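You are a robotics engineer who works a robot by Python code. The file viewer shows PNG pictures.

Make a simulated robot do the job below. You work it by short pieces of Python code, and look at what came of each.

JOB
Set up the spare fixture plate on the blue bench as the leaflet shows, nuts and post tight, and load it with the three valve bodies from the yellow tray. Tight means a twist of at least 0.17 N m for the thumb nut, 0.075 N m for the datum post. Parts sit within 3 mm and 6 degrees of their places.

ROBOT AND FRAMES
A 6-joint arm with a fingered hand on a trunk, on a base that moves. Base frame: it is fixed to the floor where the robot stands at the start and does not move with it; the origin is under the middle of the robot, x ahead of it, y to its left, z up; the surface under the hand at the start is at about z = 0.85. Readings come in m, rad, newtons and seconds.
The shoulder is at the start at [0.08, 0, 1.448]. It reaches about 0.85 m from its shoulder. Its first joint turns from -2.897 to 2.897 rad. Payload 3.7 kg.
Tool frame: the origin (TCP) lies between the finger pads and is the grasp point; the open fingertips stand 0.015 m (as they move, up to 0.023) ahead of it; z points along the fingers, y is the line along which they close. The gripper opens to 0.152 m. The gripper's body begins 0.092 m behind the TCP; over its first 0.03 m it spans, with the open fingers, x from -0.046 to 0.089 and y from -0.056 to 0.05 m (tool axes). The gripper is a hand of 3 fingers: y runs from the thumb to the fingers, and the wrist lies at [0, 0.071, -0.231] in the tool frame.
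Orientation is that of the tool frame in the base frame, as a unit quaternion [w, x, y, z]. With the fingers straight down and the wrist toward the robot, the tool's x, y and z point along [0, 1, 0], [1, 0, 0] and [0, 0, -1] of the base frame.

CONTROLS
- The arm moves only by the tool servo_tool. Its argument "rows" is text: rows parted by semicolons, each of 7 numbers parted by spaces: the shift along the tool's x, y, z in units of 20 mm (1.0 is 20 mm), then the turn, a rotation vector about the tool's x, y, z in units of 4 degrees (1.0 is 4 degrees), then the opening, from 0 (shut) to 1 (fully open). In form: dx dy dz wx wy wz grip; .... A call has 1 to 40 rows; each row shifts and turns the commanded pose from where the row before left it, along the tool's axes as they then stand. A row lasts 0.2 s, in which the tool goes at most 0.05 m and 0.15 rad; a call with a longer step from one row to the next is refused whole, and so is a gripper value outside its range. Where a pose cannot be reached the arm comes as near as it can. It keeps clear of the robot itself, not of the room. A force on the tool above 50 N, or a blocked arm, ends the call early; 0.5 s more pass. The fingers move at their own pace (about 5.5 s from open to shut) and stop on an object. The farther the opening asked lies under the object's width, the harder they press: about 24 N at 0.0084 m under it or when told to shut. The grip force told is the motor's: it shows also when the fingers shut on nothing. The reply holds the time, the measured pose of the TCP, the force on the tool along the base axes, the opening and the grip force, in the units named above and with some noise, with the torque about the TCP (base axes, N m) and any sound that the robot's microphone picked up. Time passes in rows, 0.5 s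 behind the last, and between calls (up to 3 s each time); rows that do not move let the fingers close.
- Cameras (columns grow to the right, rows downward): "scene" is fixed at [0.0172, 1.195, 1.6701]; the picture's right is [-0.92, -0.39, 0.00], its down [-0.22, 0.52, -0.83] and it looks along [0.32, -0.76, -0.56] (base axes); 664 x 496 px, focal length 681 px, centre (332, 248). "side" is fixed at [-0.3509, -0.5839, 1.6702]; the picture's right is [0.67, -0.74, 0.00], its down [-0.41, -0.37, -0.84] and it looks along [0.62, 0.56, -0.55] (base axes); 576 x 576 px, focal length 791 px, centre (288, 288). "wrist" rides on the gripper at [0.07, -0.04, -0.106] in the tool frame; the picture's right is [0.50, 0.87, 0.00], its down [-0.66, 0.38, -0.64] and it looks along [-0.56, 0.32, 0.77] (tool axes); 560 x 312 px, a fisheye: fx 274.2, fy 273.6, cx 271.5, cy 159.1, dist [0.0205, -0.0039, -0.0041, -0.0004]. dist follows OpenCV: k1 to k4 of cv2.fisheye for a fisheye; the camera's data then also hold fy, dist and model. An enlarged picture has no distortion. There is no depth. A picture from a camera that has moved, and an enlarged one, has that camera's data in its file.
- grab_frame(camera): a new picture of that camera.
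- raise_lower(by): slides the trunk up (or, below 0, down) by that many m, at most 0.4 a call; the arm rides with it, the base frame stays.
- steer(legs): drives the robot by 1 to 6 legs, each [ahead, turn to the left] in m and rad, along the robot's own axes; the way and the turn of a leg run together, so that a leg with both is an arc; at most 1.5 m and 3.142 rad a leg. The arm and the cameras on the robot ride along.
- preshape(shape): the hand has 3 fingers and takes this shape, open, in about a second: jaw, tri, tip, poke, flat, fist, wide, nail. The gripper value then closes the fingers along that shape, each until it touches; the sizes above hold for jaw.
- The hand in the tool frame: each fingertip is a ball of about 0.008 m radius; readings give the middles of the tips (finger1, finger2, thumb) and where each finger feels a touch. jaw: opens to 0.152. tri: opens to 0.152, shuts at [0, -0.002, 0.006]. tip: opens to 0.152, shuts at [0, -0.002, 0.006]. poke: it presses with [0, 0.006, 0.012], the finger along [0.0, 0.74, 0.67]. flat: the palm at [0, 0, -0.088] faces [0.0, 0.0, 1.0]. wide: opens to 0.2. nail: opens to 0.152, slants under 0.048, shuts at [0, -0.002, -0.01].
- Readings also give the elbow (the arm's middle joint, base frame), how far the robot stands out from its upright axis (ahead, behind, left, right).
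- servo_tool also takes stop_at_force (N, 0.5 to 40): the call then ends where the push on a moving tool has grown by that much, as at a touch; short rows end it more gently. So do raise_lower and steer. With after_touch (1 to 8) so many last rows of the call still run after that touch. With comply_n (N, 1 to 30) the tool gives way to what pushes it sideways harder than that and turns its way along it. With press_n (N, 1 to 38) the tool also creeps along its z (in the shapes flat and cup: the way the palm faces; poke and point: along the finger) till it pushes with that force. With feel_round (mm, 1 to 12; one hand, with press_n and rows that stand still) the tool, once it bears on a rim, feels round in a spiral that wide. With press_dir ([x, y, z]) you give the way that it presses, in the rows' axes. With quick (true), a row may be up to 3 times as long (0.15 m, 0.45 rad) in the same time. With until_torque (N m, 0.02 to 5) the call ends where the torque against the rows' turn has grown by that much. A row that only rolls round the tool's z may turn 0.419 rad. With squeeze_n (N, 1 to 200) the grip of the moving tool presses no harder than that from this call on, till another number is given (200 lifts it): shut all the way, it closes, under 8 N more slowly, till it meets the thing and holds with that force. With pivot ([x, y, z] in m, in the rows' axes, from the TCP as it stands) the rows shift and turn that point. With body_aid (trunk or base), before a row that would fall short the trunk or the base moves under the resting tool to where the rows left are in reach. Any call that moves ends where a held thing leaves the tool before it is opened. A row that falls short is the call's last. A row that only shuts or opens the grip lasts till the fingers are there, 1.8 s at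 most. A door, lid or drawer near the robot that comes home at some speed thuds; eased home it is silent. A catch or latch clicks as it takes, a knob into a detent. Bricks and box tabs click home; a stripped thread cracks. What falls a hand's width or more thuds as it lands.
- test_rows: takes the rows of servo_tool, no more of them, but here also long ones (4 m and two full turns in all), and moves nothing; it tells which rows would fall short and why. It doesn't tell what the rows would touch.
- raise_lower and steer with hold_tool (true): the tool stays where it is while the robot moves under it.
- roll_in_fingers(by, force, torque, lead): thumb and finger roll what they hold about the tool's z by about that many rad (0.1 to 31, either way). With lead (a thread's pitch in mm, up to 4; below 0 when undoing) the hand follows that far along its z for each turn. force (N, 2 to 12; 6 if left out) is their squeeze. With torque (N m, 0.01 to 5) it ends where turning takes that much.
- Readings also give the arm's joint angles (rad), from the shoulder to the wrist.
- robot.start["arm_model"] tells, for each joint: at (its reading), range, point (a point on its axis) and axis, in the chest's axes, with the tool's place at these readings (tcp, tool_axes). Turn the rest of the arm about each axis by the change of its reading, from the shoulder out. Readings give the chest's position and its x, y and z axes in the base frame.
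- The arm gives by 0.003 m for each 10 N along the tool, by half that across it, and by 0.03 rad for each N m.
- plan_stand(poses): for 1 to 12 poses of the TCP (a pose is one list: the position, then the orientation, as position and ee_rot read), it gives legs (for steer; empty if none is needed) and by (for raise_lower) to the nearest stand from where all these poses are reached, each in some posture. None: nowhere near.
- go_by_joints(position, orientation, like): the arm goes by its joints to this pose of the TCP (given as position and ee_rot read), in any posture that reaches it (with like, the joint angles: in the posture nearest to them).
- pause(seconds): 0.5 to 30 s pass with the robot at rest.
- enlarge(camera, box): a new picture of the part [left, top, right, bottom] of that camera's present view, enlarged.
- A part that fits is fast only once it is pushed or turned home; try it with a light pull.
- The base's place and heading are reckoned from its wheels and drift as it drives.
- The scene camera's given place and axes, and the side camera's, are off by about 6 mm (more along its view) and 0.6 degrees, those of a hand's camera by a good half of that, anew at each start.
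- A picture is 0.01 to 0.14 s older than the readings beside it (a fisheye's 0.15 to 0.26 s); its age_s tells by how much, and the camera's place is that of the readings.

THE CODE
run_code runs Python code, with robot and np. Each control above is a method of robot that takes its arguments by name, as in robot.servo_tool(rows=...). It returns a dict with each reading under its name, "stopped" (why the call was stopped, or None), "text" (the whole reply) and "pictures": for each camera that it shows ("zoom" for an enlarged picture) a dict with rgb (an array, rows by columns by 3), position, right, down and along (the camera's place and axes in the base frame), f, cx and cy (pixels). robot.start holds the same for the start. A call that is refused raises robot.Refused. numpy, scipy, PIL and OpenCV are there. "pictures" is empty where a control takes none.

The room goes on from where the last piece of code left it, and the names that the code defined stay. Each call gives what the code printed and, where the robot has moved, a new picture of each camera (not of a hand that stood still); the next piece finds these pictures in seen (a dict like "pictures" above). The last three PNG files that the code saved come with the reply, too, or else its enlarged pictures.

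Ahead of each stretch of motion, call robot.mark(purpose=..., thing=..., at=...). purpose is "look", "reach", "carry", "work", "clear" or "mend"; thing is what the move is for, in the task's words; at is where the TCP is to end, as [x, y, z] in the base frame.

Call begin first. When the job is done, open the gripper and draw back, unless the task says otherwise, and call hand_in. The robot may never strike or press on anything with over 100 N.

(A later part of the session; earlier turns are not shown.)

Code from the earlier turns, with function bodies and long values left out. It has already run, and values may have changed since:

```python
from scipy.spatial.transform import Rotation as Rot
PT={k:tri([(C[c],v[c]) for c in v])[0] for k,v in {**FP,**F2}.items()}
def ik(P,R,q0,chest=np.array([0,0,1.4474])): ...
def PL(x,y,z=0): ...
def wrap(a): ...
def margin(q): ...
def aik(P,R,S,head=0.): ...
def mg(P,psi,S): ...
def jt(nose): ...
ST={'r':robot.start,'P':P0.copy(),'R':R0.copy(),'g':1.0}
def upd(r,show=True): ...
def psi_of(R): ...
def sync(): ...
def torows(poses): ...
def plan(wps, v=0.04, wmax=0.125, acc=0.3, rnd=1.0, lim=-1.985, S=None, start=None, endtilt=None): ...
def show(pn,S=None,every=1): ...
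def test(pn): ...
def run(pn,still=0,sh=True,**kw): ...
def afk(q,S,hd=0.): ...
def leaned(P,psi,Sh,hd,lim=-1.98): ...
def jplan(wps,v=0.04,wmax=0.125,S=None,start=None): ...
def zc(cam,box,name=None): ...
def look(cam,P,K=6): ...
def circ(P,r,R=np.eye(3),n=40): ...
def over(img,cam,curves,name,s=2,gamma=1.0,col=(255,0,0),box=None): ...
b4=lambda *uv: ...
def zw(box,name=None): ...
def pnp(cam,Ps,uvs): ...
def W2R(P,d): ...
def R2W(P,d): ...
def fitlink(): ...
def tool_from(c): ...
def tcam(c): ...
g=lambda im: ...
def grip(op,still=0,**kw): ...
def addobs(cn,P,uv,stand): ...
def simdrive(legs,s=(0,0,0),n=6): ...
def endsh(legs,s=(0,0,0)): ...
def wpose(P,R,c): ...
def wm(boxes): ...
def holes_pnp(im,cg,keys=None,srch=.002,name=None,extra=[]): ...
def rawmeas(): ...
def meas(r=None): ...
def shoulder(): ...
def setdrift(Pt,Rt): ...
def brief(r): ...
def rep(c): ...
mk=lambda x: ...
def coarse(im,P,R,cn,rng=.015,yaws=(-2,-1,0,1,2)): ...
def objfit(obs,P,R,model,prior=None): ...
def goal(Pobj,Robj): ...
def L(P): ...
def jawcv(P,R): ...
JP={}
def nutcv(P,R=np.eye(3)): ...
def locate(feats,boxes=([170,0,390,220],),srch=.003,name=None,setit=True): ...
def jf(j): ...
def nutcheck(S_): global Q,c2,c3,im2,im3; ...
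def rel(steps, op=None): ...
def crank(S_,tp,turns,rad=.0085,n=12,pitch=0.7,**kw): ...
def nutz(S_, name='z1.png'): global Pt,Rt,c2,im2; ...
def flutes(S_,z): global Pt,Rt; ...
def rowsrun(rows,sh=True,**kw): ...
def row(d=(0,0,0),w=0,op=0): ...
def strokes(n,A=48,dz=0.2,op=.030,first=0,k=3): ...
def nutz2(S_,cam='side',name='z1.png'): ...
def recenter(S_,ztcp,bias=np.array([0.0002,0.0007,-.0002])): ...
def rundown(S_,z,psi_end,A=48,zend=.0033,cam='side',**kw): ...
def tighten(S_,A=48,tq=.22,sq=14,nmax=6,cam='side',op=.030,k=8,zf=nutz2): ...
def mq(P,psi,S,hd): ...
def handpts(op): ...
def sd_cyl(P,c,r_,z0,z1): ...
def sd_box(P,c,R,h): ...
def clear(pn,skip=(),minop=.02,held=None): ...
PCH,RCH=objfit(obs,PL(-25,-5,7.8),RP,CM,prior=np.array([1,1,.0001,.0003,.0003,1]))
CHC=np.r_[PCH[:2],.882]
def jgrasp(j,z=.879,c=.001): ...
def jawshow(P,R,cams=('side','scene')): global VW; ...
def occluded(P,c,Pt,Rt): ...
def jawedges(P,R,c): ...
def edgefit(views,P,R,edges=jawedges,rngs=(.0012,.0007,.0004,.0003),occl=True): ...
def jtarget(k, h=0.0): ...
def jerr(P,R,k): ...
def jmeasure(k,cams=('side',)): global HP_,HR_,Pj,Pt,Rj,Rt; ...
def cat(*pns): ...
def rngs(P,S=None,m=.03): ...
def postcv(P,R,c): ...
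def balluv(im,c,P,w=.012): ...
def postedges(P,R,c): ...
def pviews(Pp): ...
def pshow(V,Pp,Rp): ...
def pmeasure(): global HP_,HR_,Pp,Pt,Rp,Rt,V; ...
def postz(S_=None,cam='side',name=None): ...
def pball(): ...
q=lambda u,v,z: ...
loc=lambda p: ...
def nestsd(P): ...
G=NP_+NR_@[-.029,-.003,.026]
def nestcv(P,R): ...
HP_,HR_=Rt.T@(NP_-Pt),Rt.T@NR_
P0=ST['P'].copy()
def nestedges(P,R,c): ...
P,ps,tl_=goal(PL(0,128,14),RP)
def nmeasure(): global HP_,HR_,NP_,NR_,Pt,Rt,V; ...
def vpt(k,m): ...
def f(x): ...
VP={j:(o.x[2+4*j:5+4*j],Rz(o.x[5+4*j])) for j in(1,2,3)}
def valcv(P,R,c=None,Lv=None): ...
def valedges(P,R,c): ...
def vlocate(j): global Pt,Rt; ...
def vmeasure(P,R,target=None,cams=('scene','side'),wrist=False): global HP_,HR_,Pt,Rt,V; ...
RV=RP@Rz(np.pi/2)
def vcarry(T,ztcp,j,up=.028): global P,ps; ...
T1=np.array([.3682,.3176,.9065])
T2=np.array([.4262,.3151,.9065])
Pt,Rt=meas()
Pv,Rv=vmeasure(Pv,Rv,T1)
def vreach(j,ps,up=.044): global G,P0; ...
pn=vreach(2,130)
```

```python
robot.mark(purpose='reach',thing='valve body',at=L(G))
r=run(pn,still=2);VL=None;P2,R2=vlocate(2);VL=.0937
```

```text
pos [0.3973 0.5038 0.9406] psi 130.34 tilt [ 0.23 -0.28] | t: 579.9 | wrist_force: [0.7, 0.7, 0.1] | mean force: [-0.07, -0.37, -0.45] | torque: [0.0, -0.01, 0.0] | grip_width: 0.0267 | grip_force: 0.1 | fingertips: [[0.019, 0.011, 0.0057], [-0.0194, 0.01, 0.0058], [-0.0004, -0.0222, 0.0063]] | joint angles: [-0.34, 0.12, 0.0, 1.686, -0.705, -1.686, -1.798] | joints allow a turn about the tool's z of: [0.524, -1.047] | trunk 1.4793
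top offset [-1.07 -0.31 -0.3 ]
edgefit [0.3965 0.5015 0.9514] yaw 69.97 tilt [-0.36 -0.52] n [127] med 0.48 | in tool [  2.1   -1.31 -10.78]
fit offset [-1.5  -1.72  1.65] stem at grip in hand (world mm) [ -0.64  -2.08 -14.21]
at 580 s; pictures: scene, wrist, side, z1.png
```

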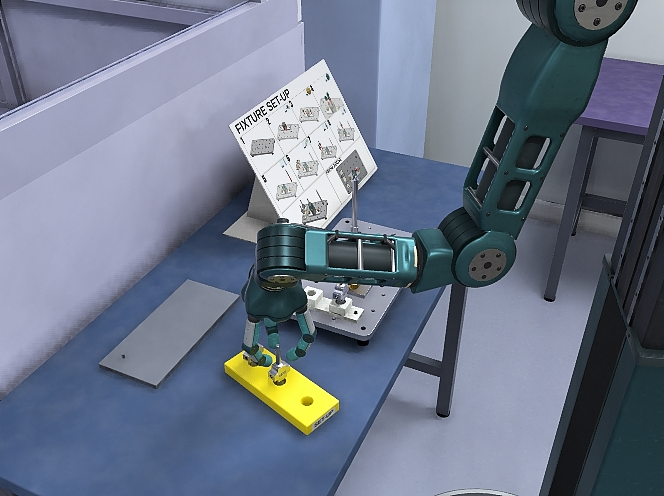

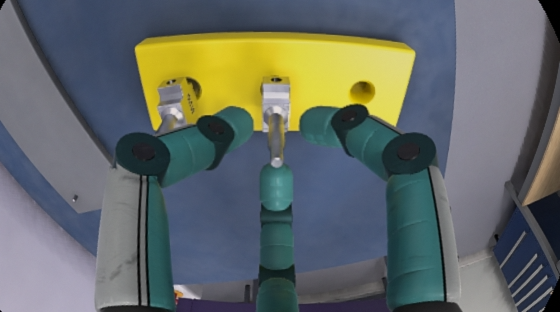

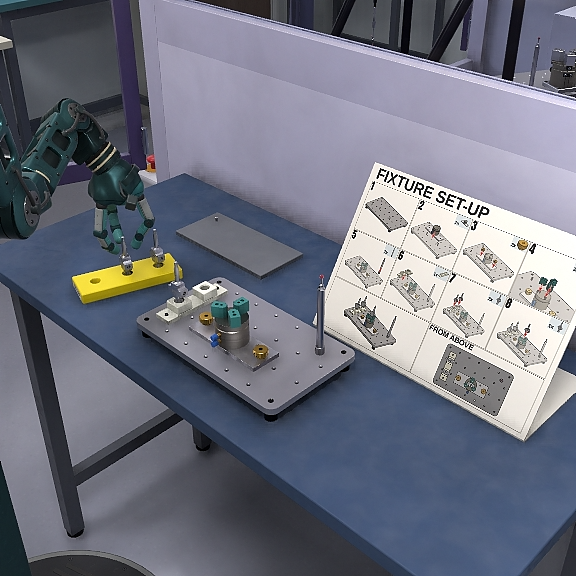

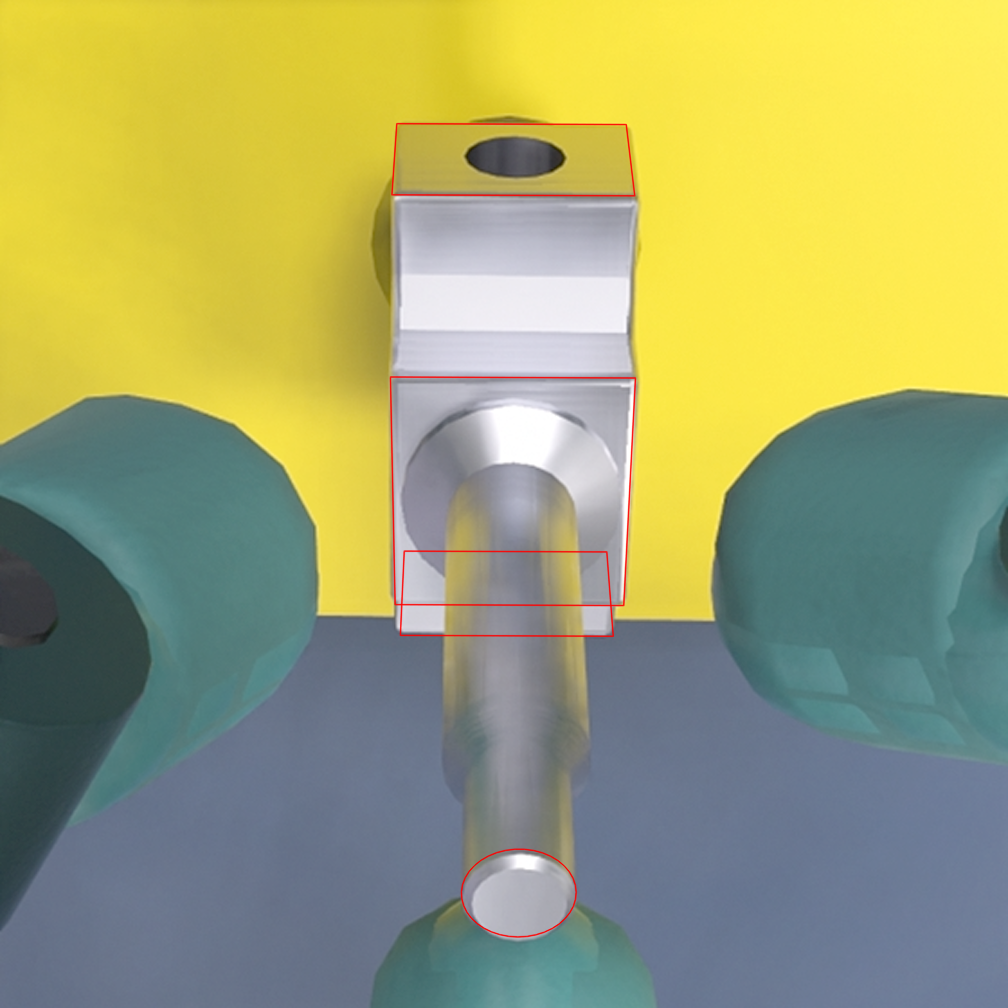

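```python
r=run(rel([(-.4,-1.1,-6,1),(0,0,-3.5,1)],op=.022))
r=grip(0,still=3,squeeze_n=10)
VL=None;Pv,Rv=vmeasure(*VP[2]);VL=.0937
pn=vcarry(T2-[.0012,0,0],.986,2)
```

```text
pos [0.3972 0.502  0.9317] psi 130.34 tilt [ 0.23 -0.28] | t: 580.8 | wrist_force: [-0.3, 0.7, -0.1] | torque: [0.02, 0.0, 0.01] | grip_width: 0.0234 | grip_force: 0.0 | fingertips: [[0.0145, 0.009, 0.005], [-0.0157, 0.0097, 0.0051], [-0.0001, -0.018, 0.0049]] | joint angles: [-0.339, 0.115, 0.0, 1.656, -0.702, -1.66, -1.777] | joints allow a turn about the tool's z of: [0.524, -1.047] | trunk 1.4793
pos [0.3971 0.5018 0.9314] psi 130.34 tilt [ 0.23 -0.28] | t: 582.5 | wrist_force: [0.2, 0.9, -0.8] | mean force: [-0.08, 0.13, 0.18] | torque: [-0.02, 0.0, 0.02] | grip_width: 0.0045 | grip_force: 9.1 | fingertips: [[0.0098, 0.0048, 0.0062], [-0.0089, 0.0047, 0.0059], [0.0, -0.0088, 0.0063]] | touch: [[0.0031, 0.0032, 0.0072], [-0.0039, 0.0028, 0.0059], [-0.0005, -0.0038, 0.0059]] | joint angles: [-0.337, 0.115, 0.0, 1.656, -0.702, -1.658, -1.777] | joints allow a turn about the tool's z of: [0.524, -1.047] | trunk 1.4793
edgefit [0.3973 0.504  0.9504] yaw 66.85 tilt [-0.87  0.99] n [97, 101] med 0.21 | in tool [ -1.54   1.46 -19.  ]
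[0.425  0.3151 0.986 ] 151.0615781545784
clearance {'plate': (23, 11, 'held'), 'npins': (25, 11, 'held'), 'v1': (17, 8, 'f1'), 'v3': (20, 0, 'th'), 'nest': (-1, 11, 'held')}
joint margin 0.268 rows 12 max tilt 0.0
every row is in reach
fingertips at the last pose, as now bent (base frame): [[0.429, 0.303, 0.98], [0.438, 0.319, 0.98], [0.446, 0.304, 0.98]]
at 583 s; pictures: scene, wrist, side, z1.png
```

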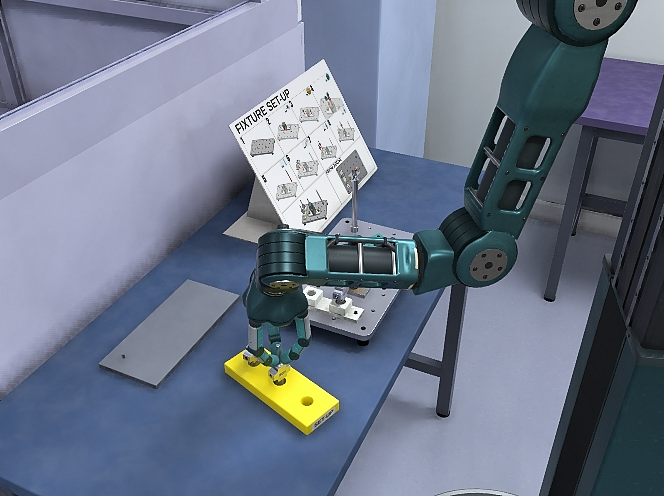

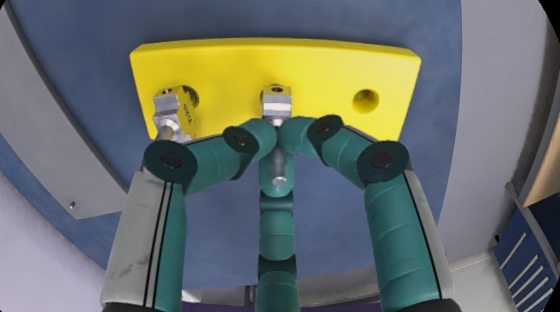

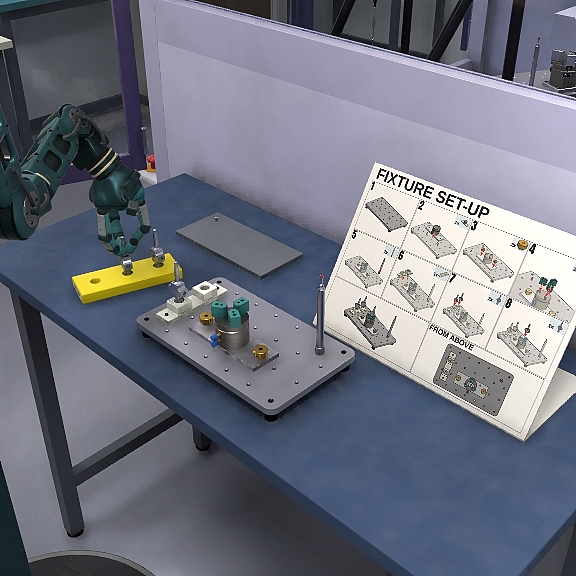

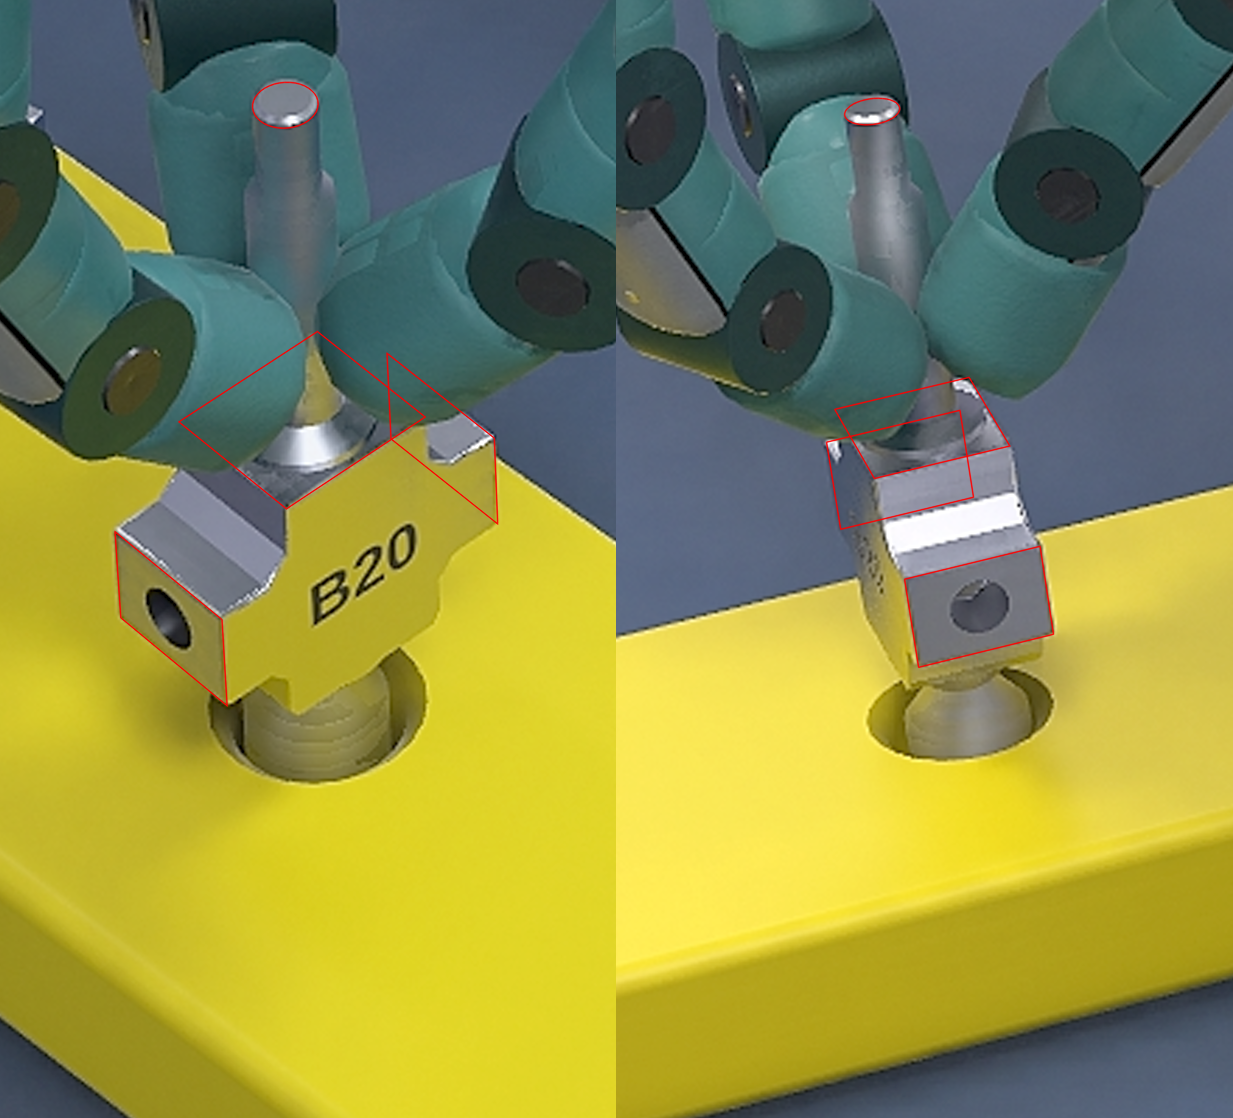

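```python
def vcarry(T,ztcp,j,up=.026):
    global P,ps
    P,ps,tl_=goal(T,RV);P=np.r_[T[:2],ztcp];P0=ST['P'].copy();d=P-P0;d[2]=0;d/=np.linalg.norm(d)
    held=np.array([[0,0,z,r_] for z,r_ in((.036,.019),(.055,.01),(.067,.008))])
    pn=plan([(P0+[0,0,up],None,None,.014),(P0+d*.03+[0,0,up+.025],ST['psi']+3,None,.03),(P-d*.02+[0,0,.010],ps,None,.036),(P,ps,None,.012)],rnd=1.2)
    print(P,ps);ok=clear(pn,skip=('v%d'%j,),minop=.008,held=held)>0;return pn if ok else None
pn=vcarry(T2-[.0012,0,0],.986,2)
robot.mark(purpose='carry',thing='valve body',at=L(np.r_[T2[:2],.965]))
r=run(pn,still=2)
Pt,Rt=meas();Pv,Rv=vmeasure(Pt+[.0012,.0005,0]+Rt@[0,0,HP_[2]],Rt@HR_,T2)
```

```text
[0.425  0.3151 0.986 ] 151.0615781545784
clearance {'plate': (29, 11, 'held'), 'npins': (29, 11, 'held'), 'v1': (18, 8, 'f1'), 'v3': (20, 0, 'th'), 'nest': (5, 11, 'held')}
joint margin 0.268 rows 12 max tilt 0.0
pos [0.4256 0.3166 0.9852] psi 151.04 tilt [ 0.12 -0.2 ] | t: 585.6 | wrist_force: [-0.3, -0.4, -0.6] | mean force: [0.16, -0.04, -0.8] | torque: [-0.01, 0.02, 0.02] | grip_width: 0.0046 | grip_force: 10.2 | fingertips: [[0.0098, 0.0048, 0.0062], [-0.0089, 0.0047, 0.0059], [0.0, -0.0088, 0.0063]] | touch: [[0.0032, 0.003, 0.0066], [-0.0031, 0.0032, 0.0059], [0.0004, -0.0035, 0.0054]] | joint angles: [0.316, 0.01, 0.0, 1.995, -0.295, -1.365, -2.724] | joints allow a turn about the tool's z of: [1.222, -0.175] | trunk 1.4793
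edgefit [0.4253 0.3174 1.0054] yaw 87.02 tilt [-1.09  0.64] n [120, 118] med 0.21 | in tool [ -0.55   0.56 -20.25]
foot err [0.92 1.24 5.27] rot [-0.64 -1.1  -0.55]
at 586 s; pictures: scene, wrist, side, z1.png
```

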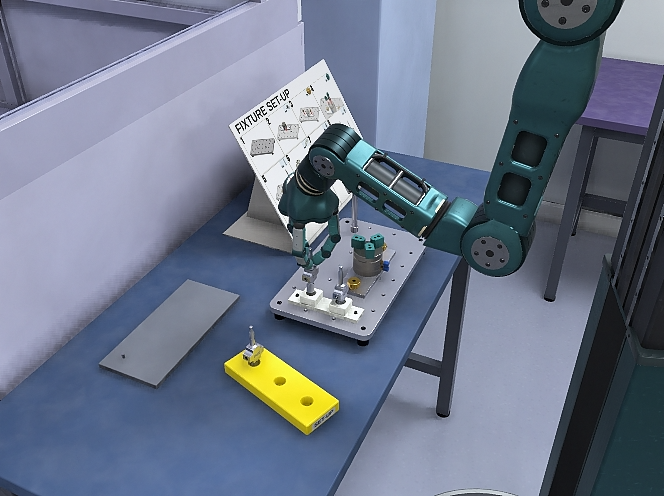

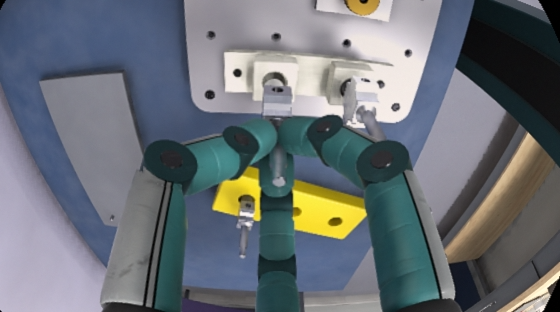

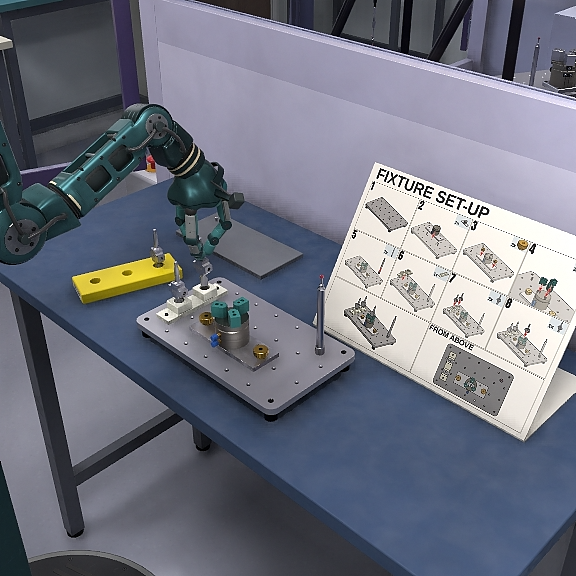

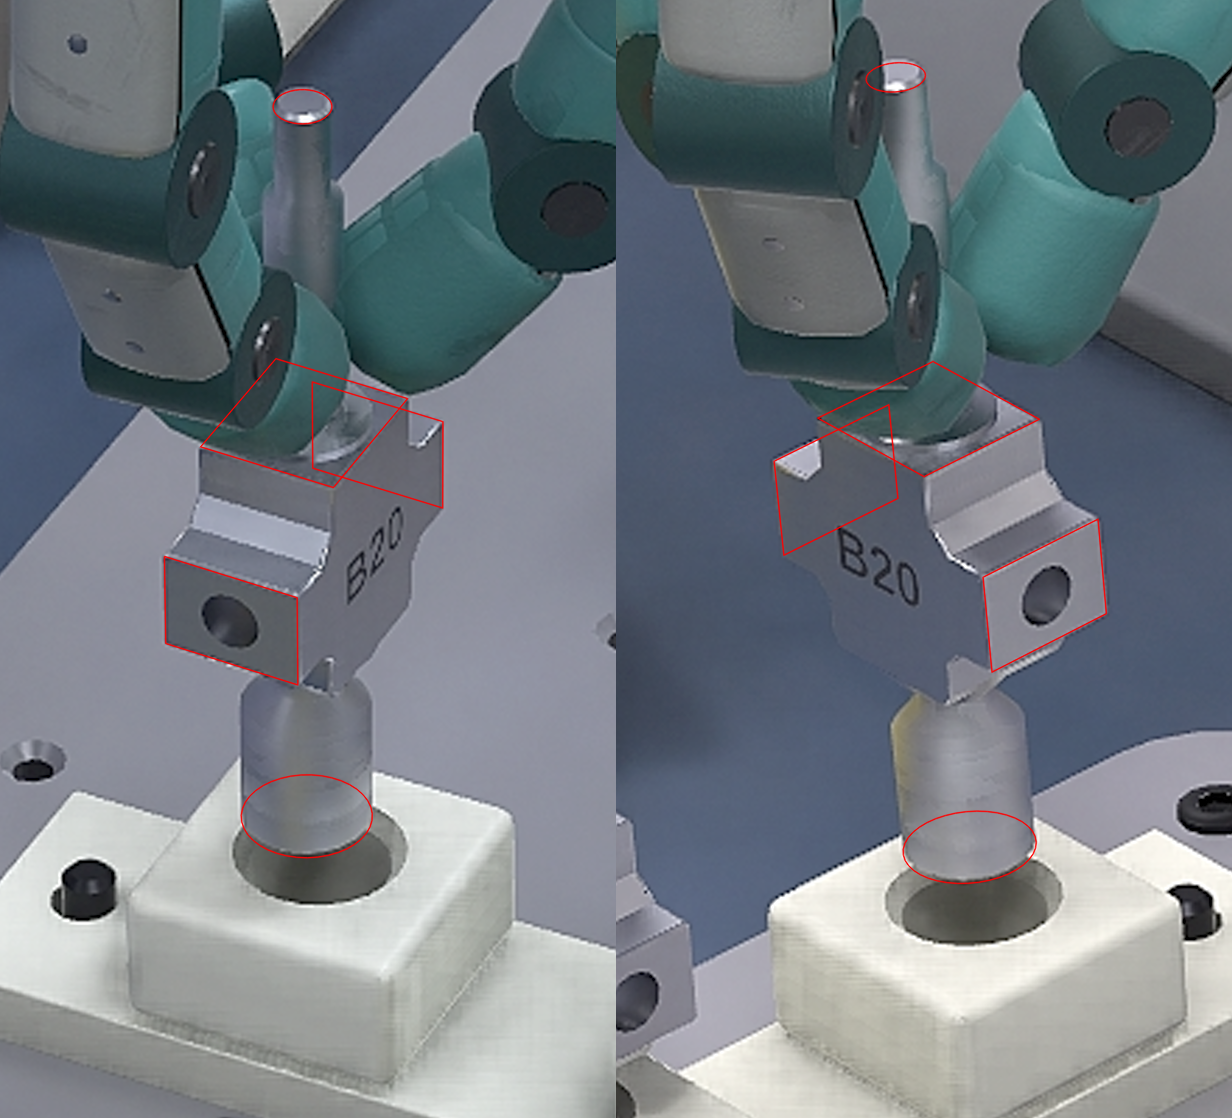

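```python
r=run(rel([(-.9,-1.2,-3,2,.5),(0,0,-5,4),(1.0,-.6,-9,4),(0,0,-7.5,6)]),still=2,stop_at_force=4)
Pt,Rt=meas();Pv,Rv=vmeasure(Pt+Rt@HP_,RV,T2)
```

```text
pos [0.4252 0.3141 0.9637] psi 151.55 tilt [ 0.12 -0.2 ] | t: 589.8 | wrist_force: [0.4, 0.0, 1.1] | mean force: [0.33, -0.35, 3.42] | torque: [0.01, 0.03, -0.02] | grip_width: 0.005 | grip_force: 10.2 | fingertips: [[0.0076, 0.0058, 0.006], [-0.0089, 0.0047, 0.0059], [0.0002, -0.0095, 0.0055]] | touch: [[0.0031, 0.0027, 0.0059], [-0.003, 0.0014, 0.0064], [0.0005, -0.0031, 0.0052]] | joint angles: [0.323, -0.003, 0.0, 1.925, -0.291, -1.281, -2.714] | joints allow a turn about the tool's z of: [1.396, -0.175] | stopped in row 18: the force on the tool changed by as much as was asked; the commanded pose now lies on the row's line, as far along as the tool got | trunk 1.4792
STOPPED stopped in row 18: the force on the tool changed by as much as was asked; the commanded pose now lies on the row's line, as far along as the tool got
edgefit [0.4269 0.3154 0.9837] yaw 86.67 tilt [0.07 0.5 ] n [98, 96] med 0.29 | in tool [ -1.89  -0.93 -20.05]
foot err [  0.56  -0.55 -16.45] rot [-0.5   0.07 -0.91]
at 590 s; pictures: scene, wrist, side, z1.png
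```

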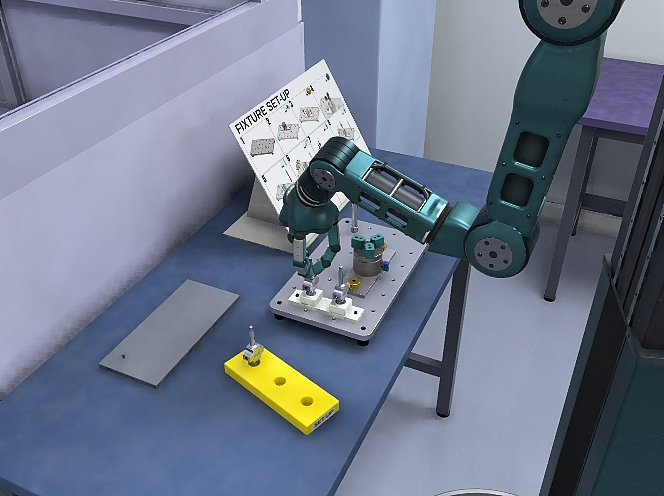

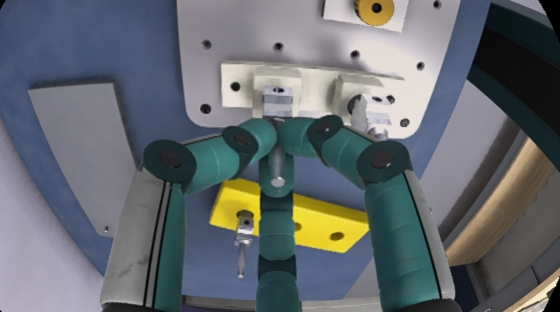

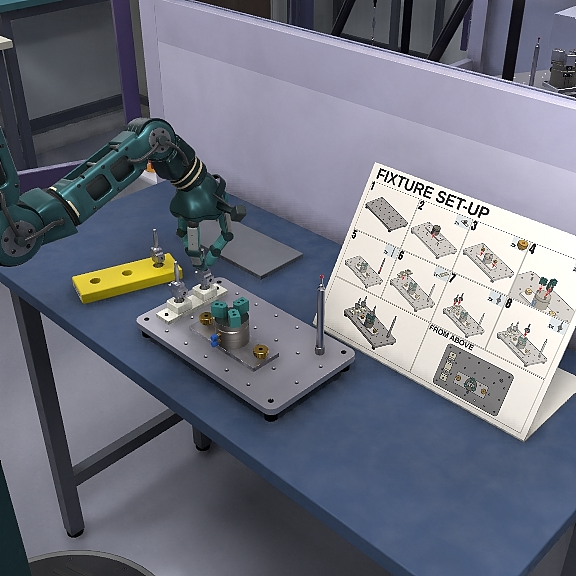

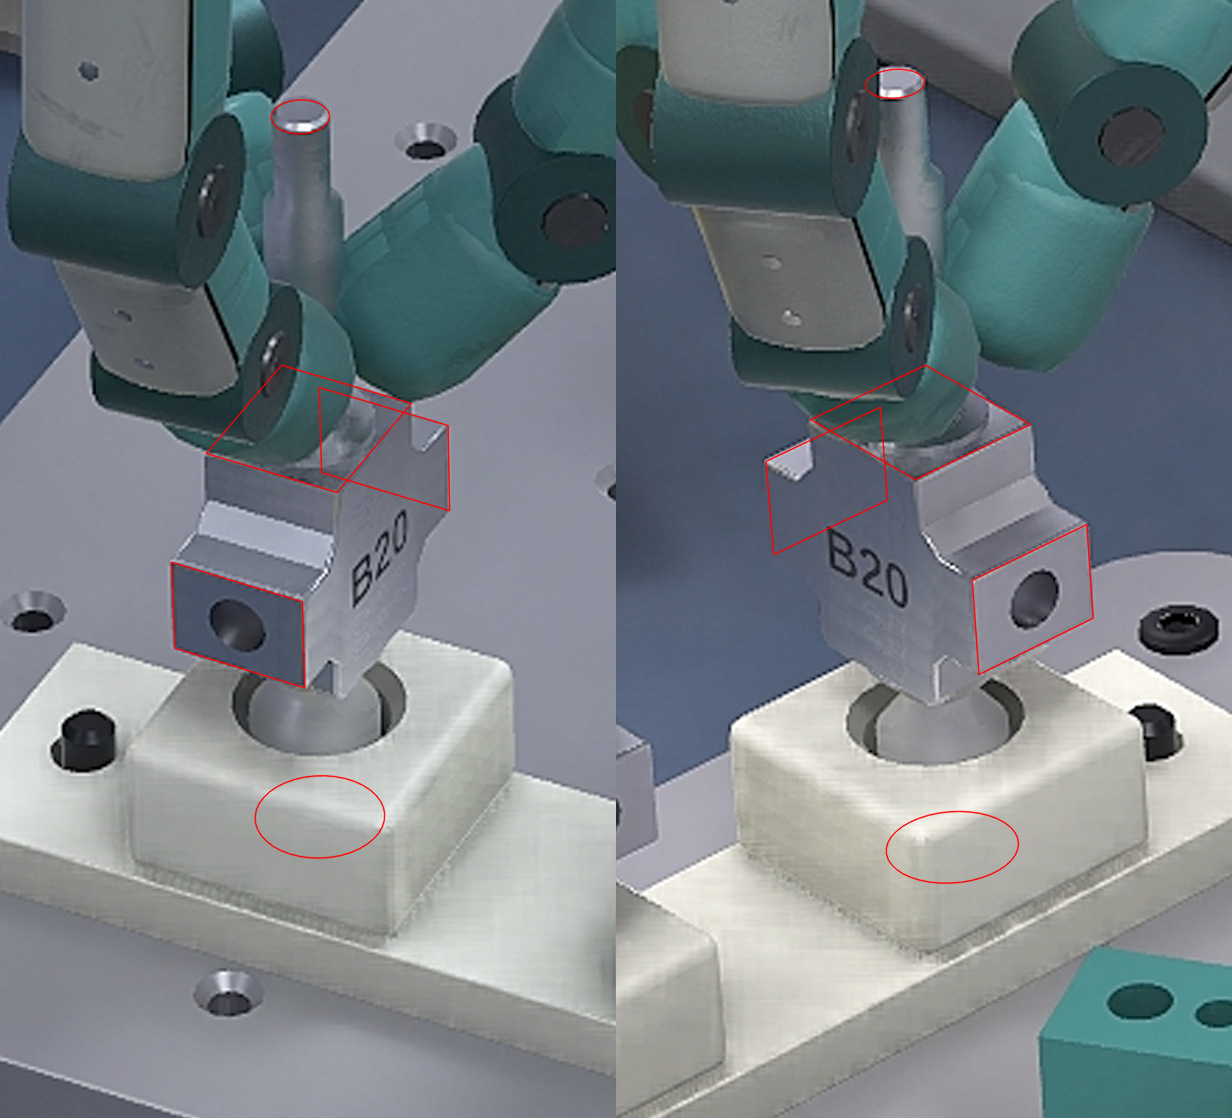

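```python
robot.mark(purpose='clear',thing='valve body',at=L(ST['P']+[0,0,.045]))
r=grip(.028,still=1)
Pv,Rv=vmeasure(Pv,Rv,T2);PT['v2top']=Pv.copy();VP[2]=(Pv,Rv)
if np.degrees(Rot.from_matrix(Rv@RV.T).magnitude())<3:
    pn=vreach(3,116)
    robot.mark(purpose='reach',thing='valve body',at=L(G))
    r=run(pn,still=2);VL=None;P2,R2=vlocate(3);VL=.0937
```

```text
pos [0.4253 0.3142 0.9633] psi 151.55 tilt [ 0.12 -0.2 ] | t: 591.3 | wrist_force: [-0.3, -0.3, -0.4] | mean force: [-0.11, -0.18, 0.77] | torque: [0.02, 0.02, -0.01] | grip_width: 0.0282 | grip_force: 0.0 | fingertips: [[0.0193, 0.0121, 0.0059], [-0.019, 0.0118, 0.006], [0.0, -0.0221, 0.0056]] | joint angles: [0.323, -0.005, 0.0, 1.923, -0.291, -1.279, -2.714] | joints allow a turn about the tool's z of: [1.396, -0.175] | trunk 1.4793
edgefit [0.4269 0.3149 0.9838] yaw 86.67 tilt [0.04 0.34] n [104, 101] med 0.29 | in tool [ -1.37  -1.07 -20.49]
foot err [  0.6   -0.71 -16.41] rot [-0.34  0.03 -0.91]
clearance {'v1': (18, 0, 'f1'), 'v2': (7, 0, 'f2'), 'v3': (7, 11, 'f2')}
joint margin 0.206 rows 14 max tilt 0.0
every row is in reach
fingertips at the last pose, as now bent (base frame): [[0.447, 0.476, 0.935], [0.481, 0.492, 0.935], [0.478, 0.454, 0.935]]
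pos [0.4558 0.4804 0.9401] psi 115.97 tilt [ 0.03 -0.11] | t: 594.6 | wrist_force: [-0.9, -0.5, 0.2] | mean force: [0.37, 0.08, -0.79] | torque: [-0.02, 0.03, 0.02] | grip_width: 0.0282 | grip_force: 0.0 | fingertips: [[0.0193, 0.0121, 0.0059], [-0.019, 0.0118, 0.006], [0.0, -0.0221, 0.0056]] | joint angles: [-0.206, 0.288, 0.0, 1.45, -0.709, -1.709, -1.669] | joints allow a turn about the tool's z of: [0.524, -1.222] | trunk 1.4793
top offset [-0.8  -1.03 -0.3 ]
edgefit [0.4542 0.4784 0.9522] yaw 77.24 tilt [-0.49 -1.02] n [132] med 0.35 | in tool [  2.34  -1.11 -12.06]
fit offset [-1.84 -2.78  2.43] stem at grip in hand (world mm) [ -1.41  -1.56 -12.93]
at 595 s; pictures: scene, wrist, side, z1.png
```

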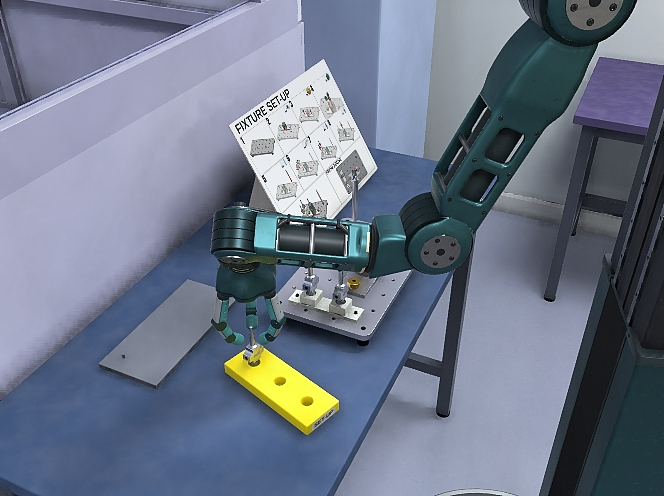

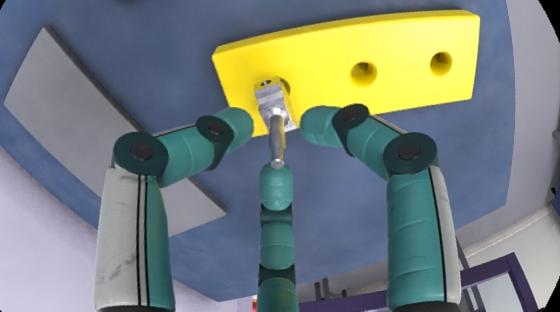

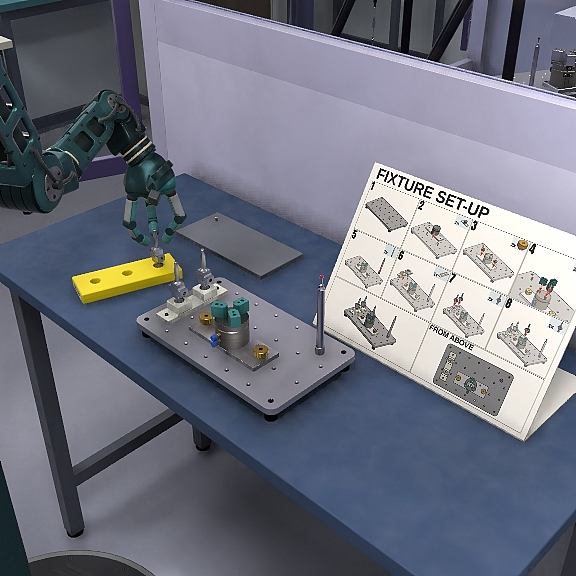

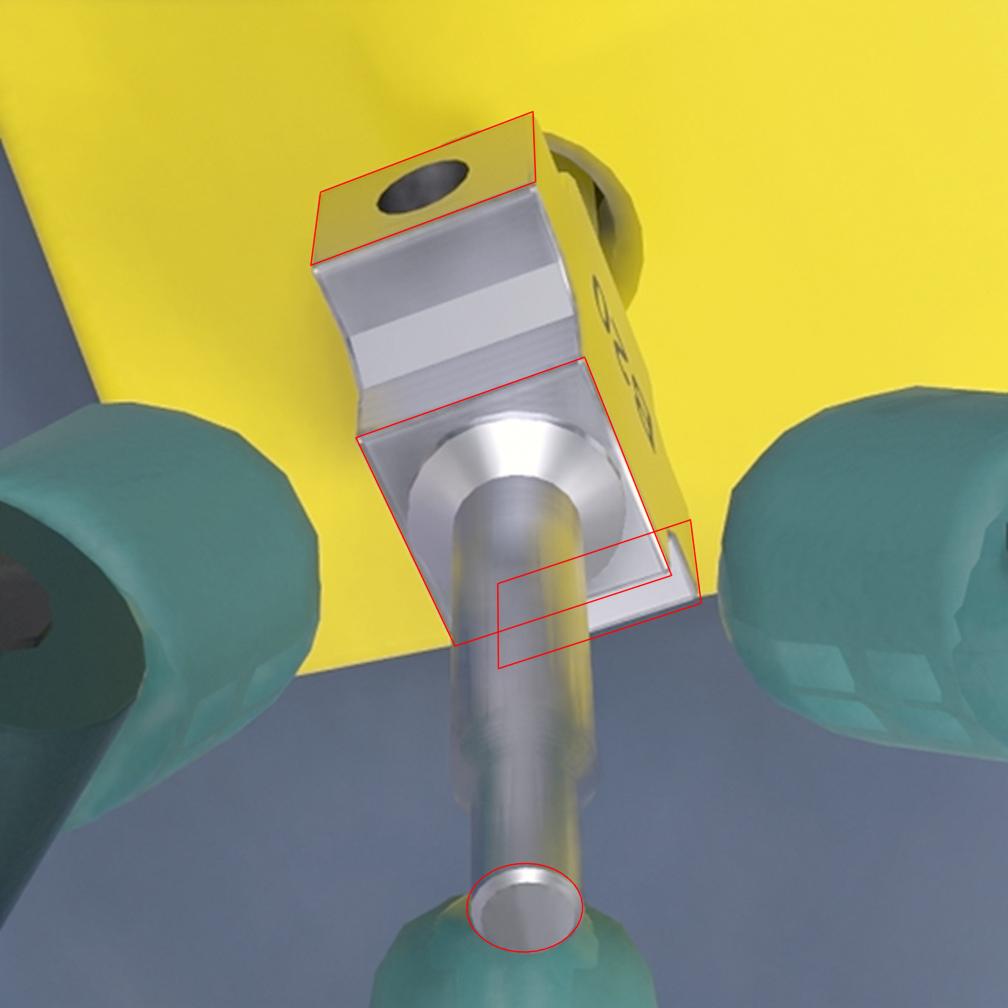

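```python
r=run(rel([(-.4,-.1,-6,1),(0,0,-3.2,1)],op=.022))
r=grip(0,still=3,squeeze_n=10)
VL=None;Pv,Rv=vmeasure(*VP[3]);VL=.0937
T3=np.r_[CHC[:2],.9347];print(PCH,CHC,[JP[j][0]+JP[j][1]@[.0245,0,0] for j in '123'])
im,c=look('side',T3);u_=c.proj(T3).astype(int);over(im,c,[circ(T3+[0,0,.018],.007,np.eye(3)),circ(T3,.007,np.eye(3))],'z2.png',4,.8,box=(u_[0]-150,u_[1]-160,u_[0]+150,u_[1]+100))
P,ps,tl_=goal(T3,RV);P=np.r_[T3[:2]-[.001,.0005],1.036];P0=ST['P'].copy();print(P,ps)
held=np.array([[0,0,z,r_] for z,r_ in((.036,.019),(.055,.01),(.067,.008))])
pn=plan([(P0+[0,0,.026],None,None,.014),(np.array([.47,.44,.995]),118,None,.03),(np.array([.485,.31,1.04]),122,None,.036),(P+[.025,.018,.010],ps,None,.034),(P,ps,None,.012)],rnd=1.4)
clear(pn,skip=('v3',),minop=.008,held=held);test(pn)
```

```text
pos [0.4543 0.4817 0.9304] psi 116.09 tilt [ 0.05 -0.22] | t: 595.5 | wrist_force: [-0.1, 0.5, 0.7] | torque: [0.01, 0.02, 0.0] | grip_width: 0.0239 | grip_force: 0.1 | fingertips: [[0.014, 0.0083, 0.0037], [-0.0131, 0.0084, 0.004], [0.0004, -0.0183, 0.0045]] | joint angles: [-0.206, 0.288, 0.0, 1.417, -0.705, -1.684, -1.648] | joints allow a turn about the tool's z of: [0.524, -1.222] | trunk 1.4793
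pos [0.4541 0.4816 0.9303] psi 116.09 tilt [ 0.05 -0.22] | t: 597.2 | wrist_force: [-0.2, 0.1, 0.0] | mean force: [-0.01, -0.02, 0.03] | torque: [0.01, -0.04, -0.02] | grip_width: 0.0048 | grip_force: 10.0 | fingertips: [[0.009, 0.0051, 0.0054], [-0.009, 0.0043, 0.0053], [0.0004, -0.0104, 0.0061]] | touch: [[0.0042, 0.0021, 0.0056], [-0.0035, 0.0023, 0.007], [0.0, -0.0046, 0.0059]] | joint angles: [-0.206, 0.288, 0.0, 1.417, -0.705, -1.684, -1.648] | joints allow a turn about the tool's z of: [0.524, -1.222] | trunk 1.4793
edgefit [0.4563 0.481  0.9507] yaw 73.59 tilt [ 0.37 -0.38] n [89, 99] med 0.21 | in tool [ -1.69  -1.56 -20.37]
[0.3661 0.1848 0.8897] [0.3661 0.1848 0.882 ] [array([0.3665, 0.1849, 0.9547]), array([0.3664, 0.1846, 0.9549]), array([0.3662, 0.1847, 0.9549])]
[0.3651 0.1843 1.036 ] 130.06794038801107
clearance {'chuck': (26, 17, 'held'), 'j1': (8, 17, 'held'), 'j2': (8, 17, 'held'), 'v2': (29, 9, 'held'), 'j3': (9, 15, 'held')}
joint margin 0.171 rows 18 max tilt 0.0
every row is in reach
fingertips at the last pose, as now bent (base frame): [[0.368, 0.176, 1.03], [0.381, 0.187, 1.03], [0.384, 0.17, 1.03]]
at 597 s; pictures: scene, wrist, side, z1.png, z2.png
```

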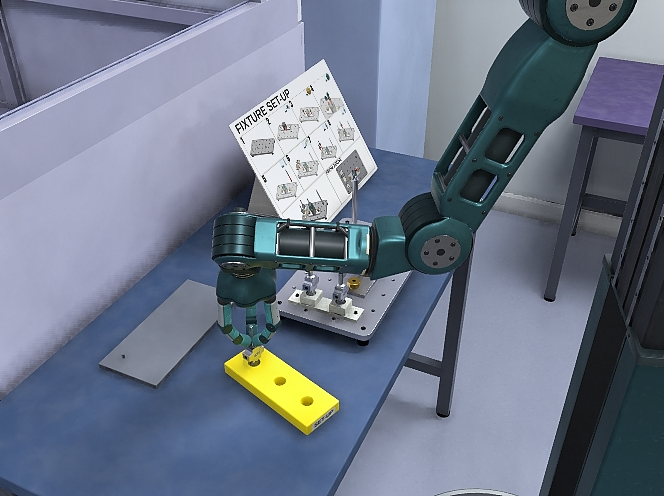

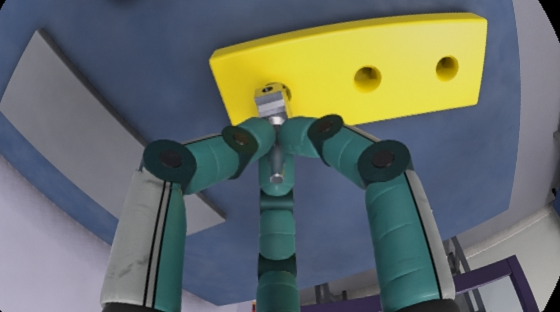

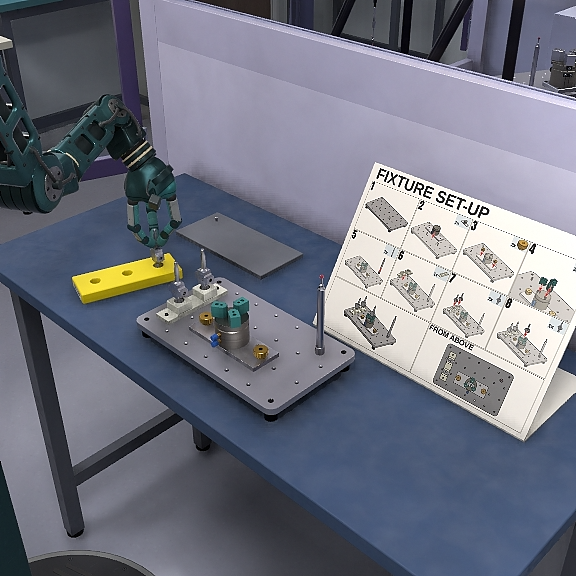

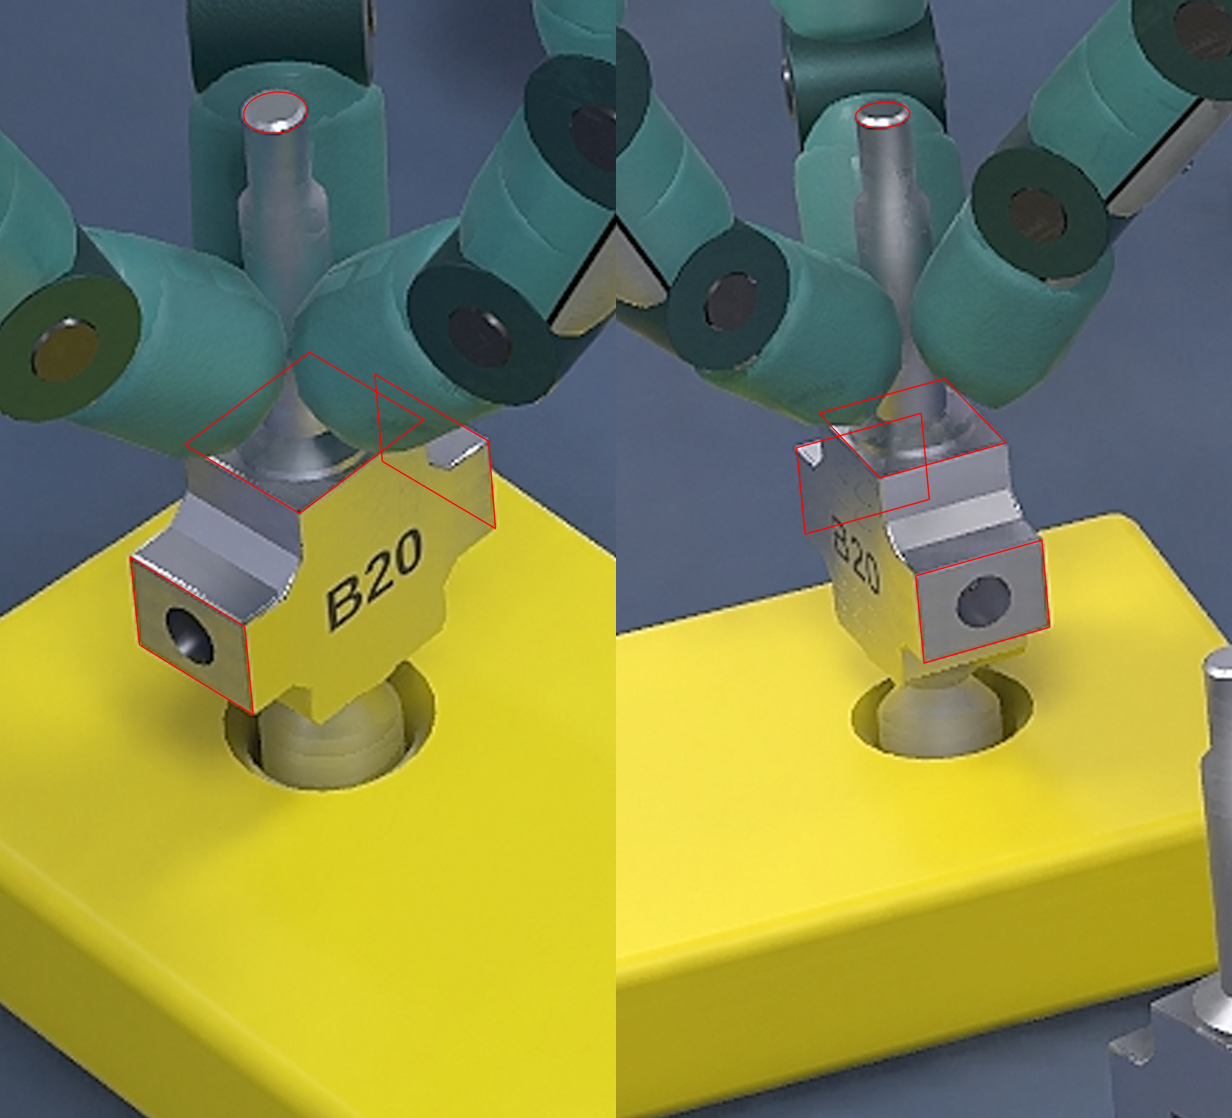

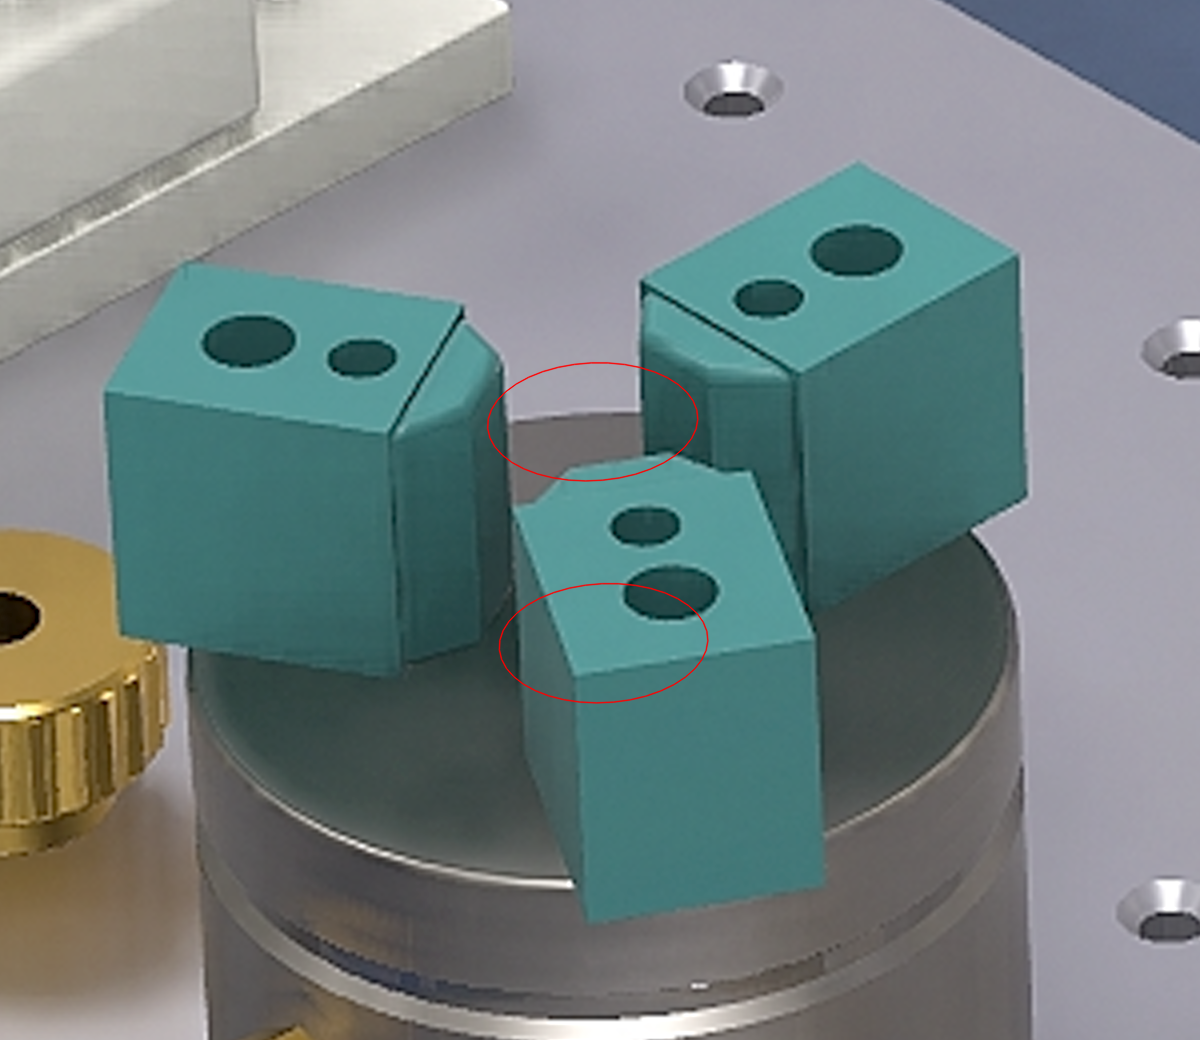

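```python
T3=np.array([.3663,.1847,.9347])
robot.mark(purpose='carry',thing='valve body',at=L(np.r_[T3[:2],1.009]))
r=run(pn,still=2)
Pt,Rt=meas();Pv,Rv=vmeasure(Pt+[.001,.0005,0]+Rt@[0,0,HP_[2]],Rt@HR_,T3)
```

```text
pos [0.3662 0.185  1.0361] psi 129.72 tilt [ 0.08 -0.22] | t: 601.3 | wrist_force: [-0.4, 0.1, -0.6] | mean force: [0.42, 0.26, -0.1] | torque: [0.01, 0.02, 0.0] | grip_width: 0.0048 | grip_force: 9.6 | fingertips: [[0.009, 0.0051, 0.0054], [-0.009, 0.0043, 0.0053], [0.0004, -0.0104, 0.0061]] | touch: [[0.0037, 0.0024, 0.006], [-0.0033, 0.0014, 0.0058], [-0.0001, -0.0041, 0.0057]] | joint angles: [0.733, 0.033, 0.0, 2.173, -0.26, -1.545, -2.819] | joints allow a turn about the tool's z of: [1.047, -0.175] | trunk 1.4793
edgefit [0.3674 0.1854 1.0549] yaw 87.09 tilt [ 0.48 -0.02] n [125, 128] med 0.29 | in tool [ -1.19  -0.52 -18.8 ]
foot err [ 0.31  0.72 26.5 ] rot [ 0.01  0.48 -0.48]
at 601 s; pictures: scene, wrist, side, z1.png
```

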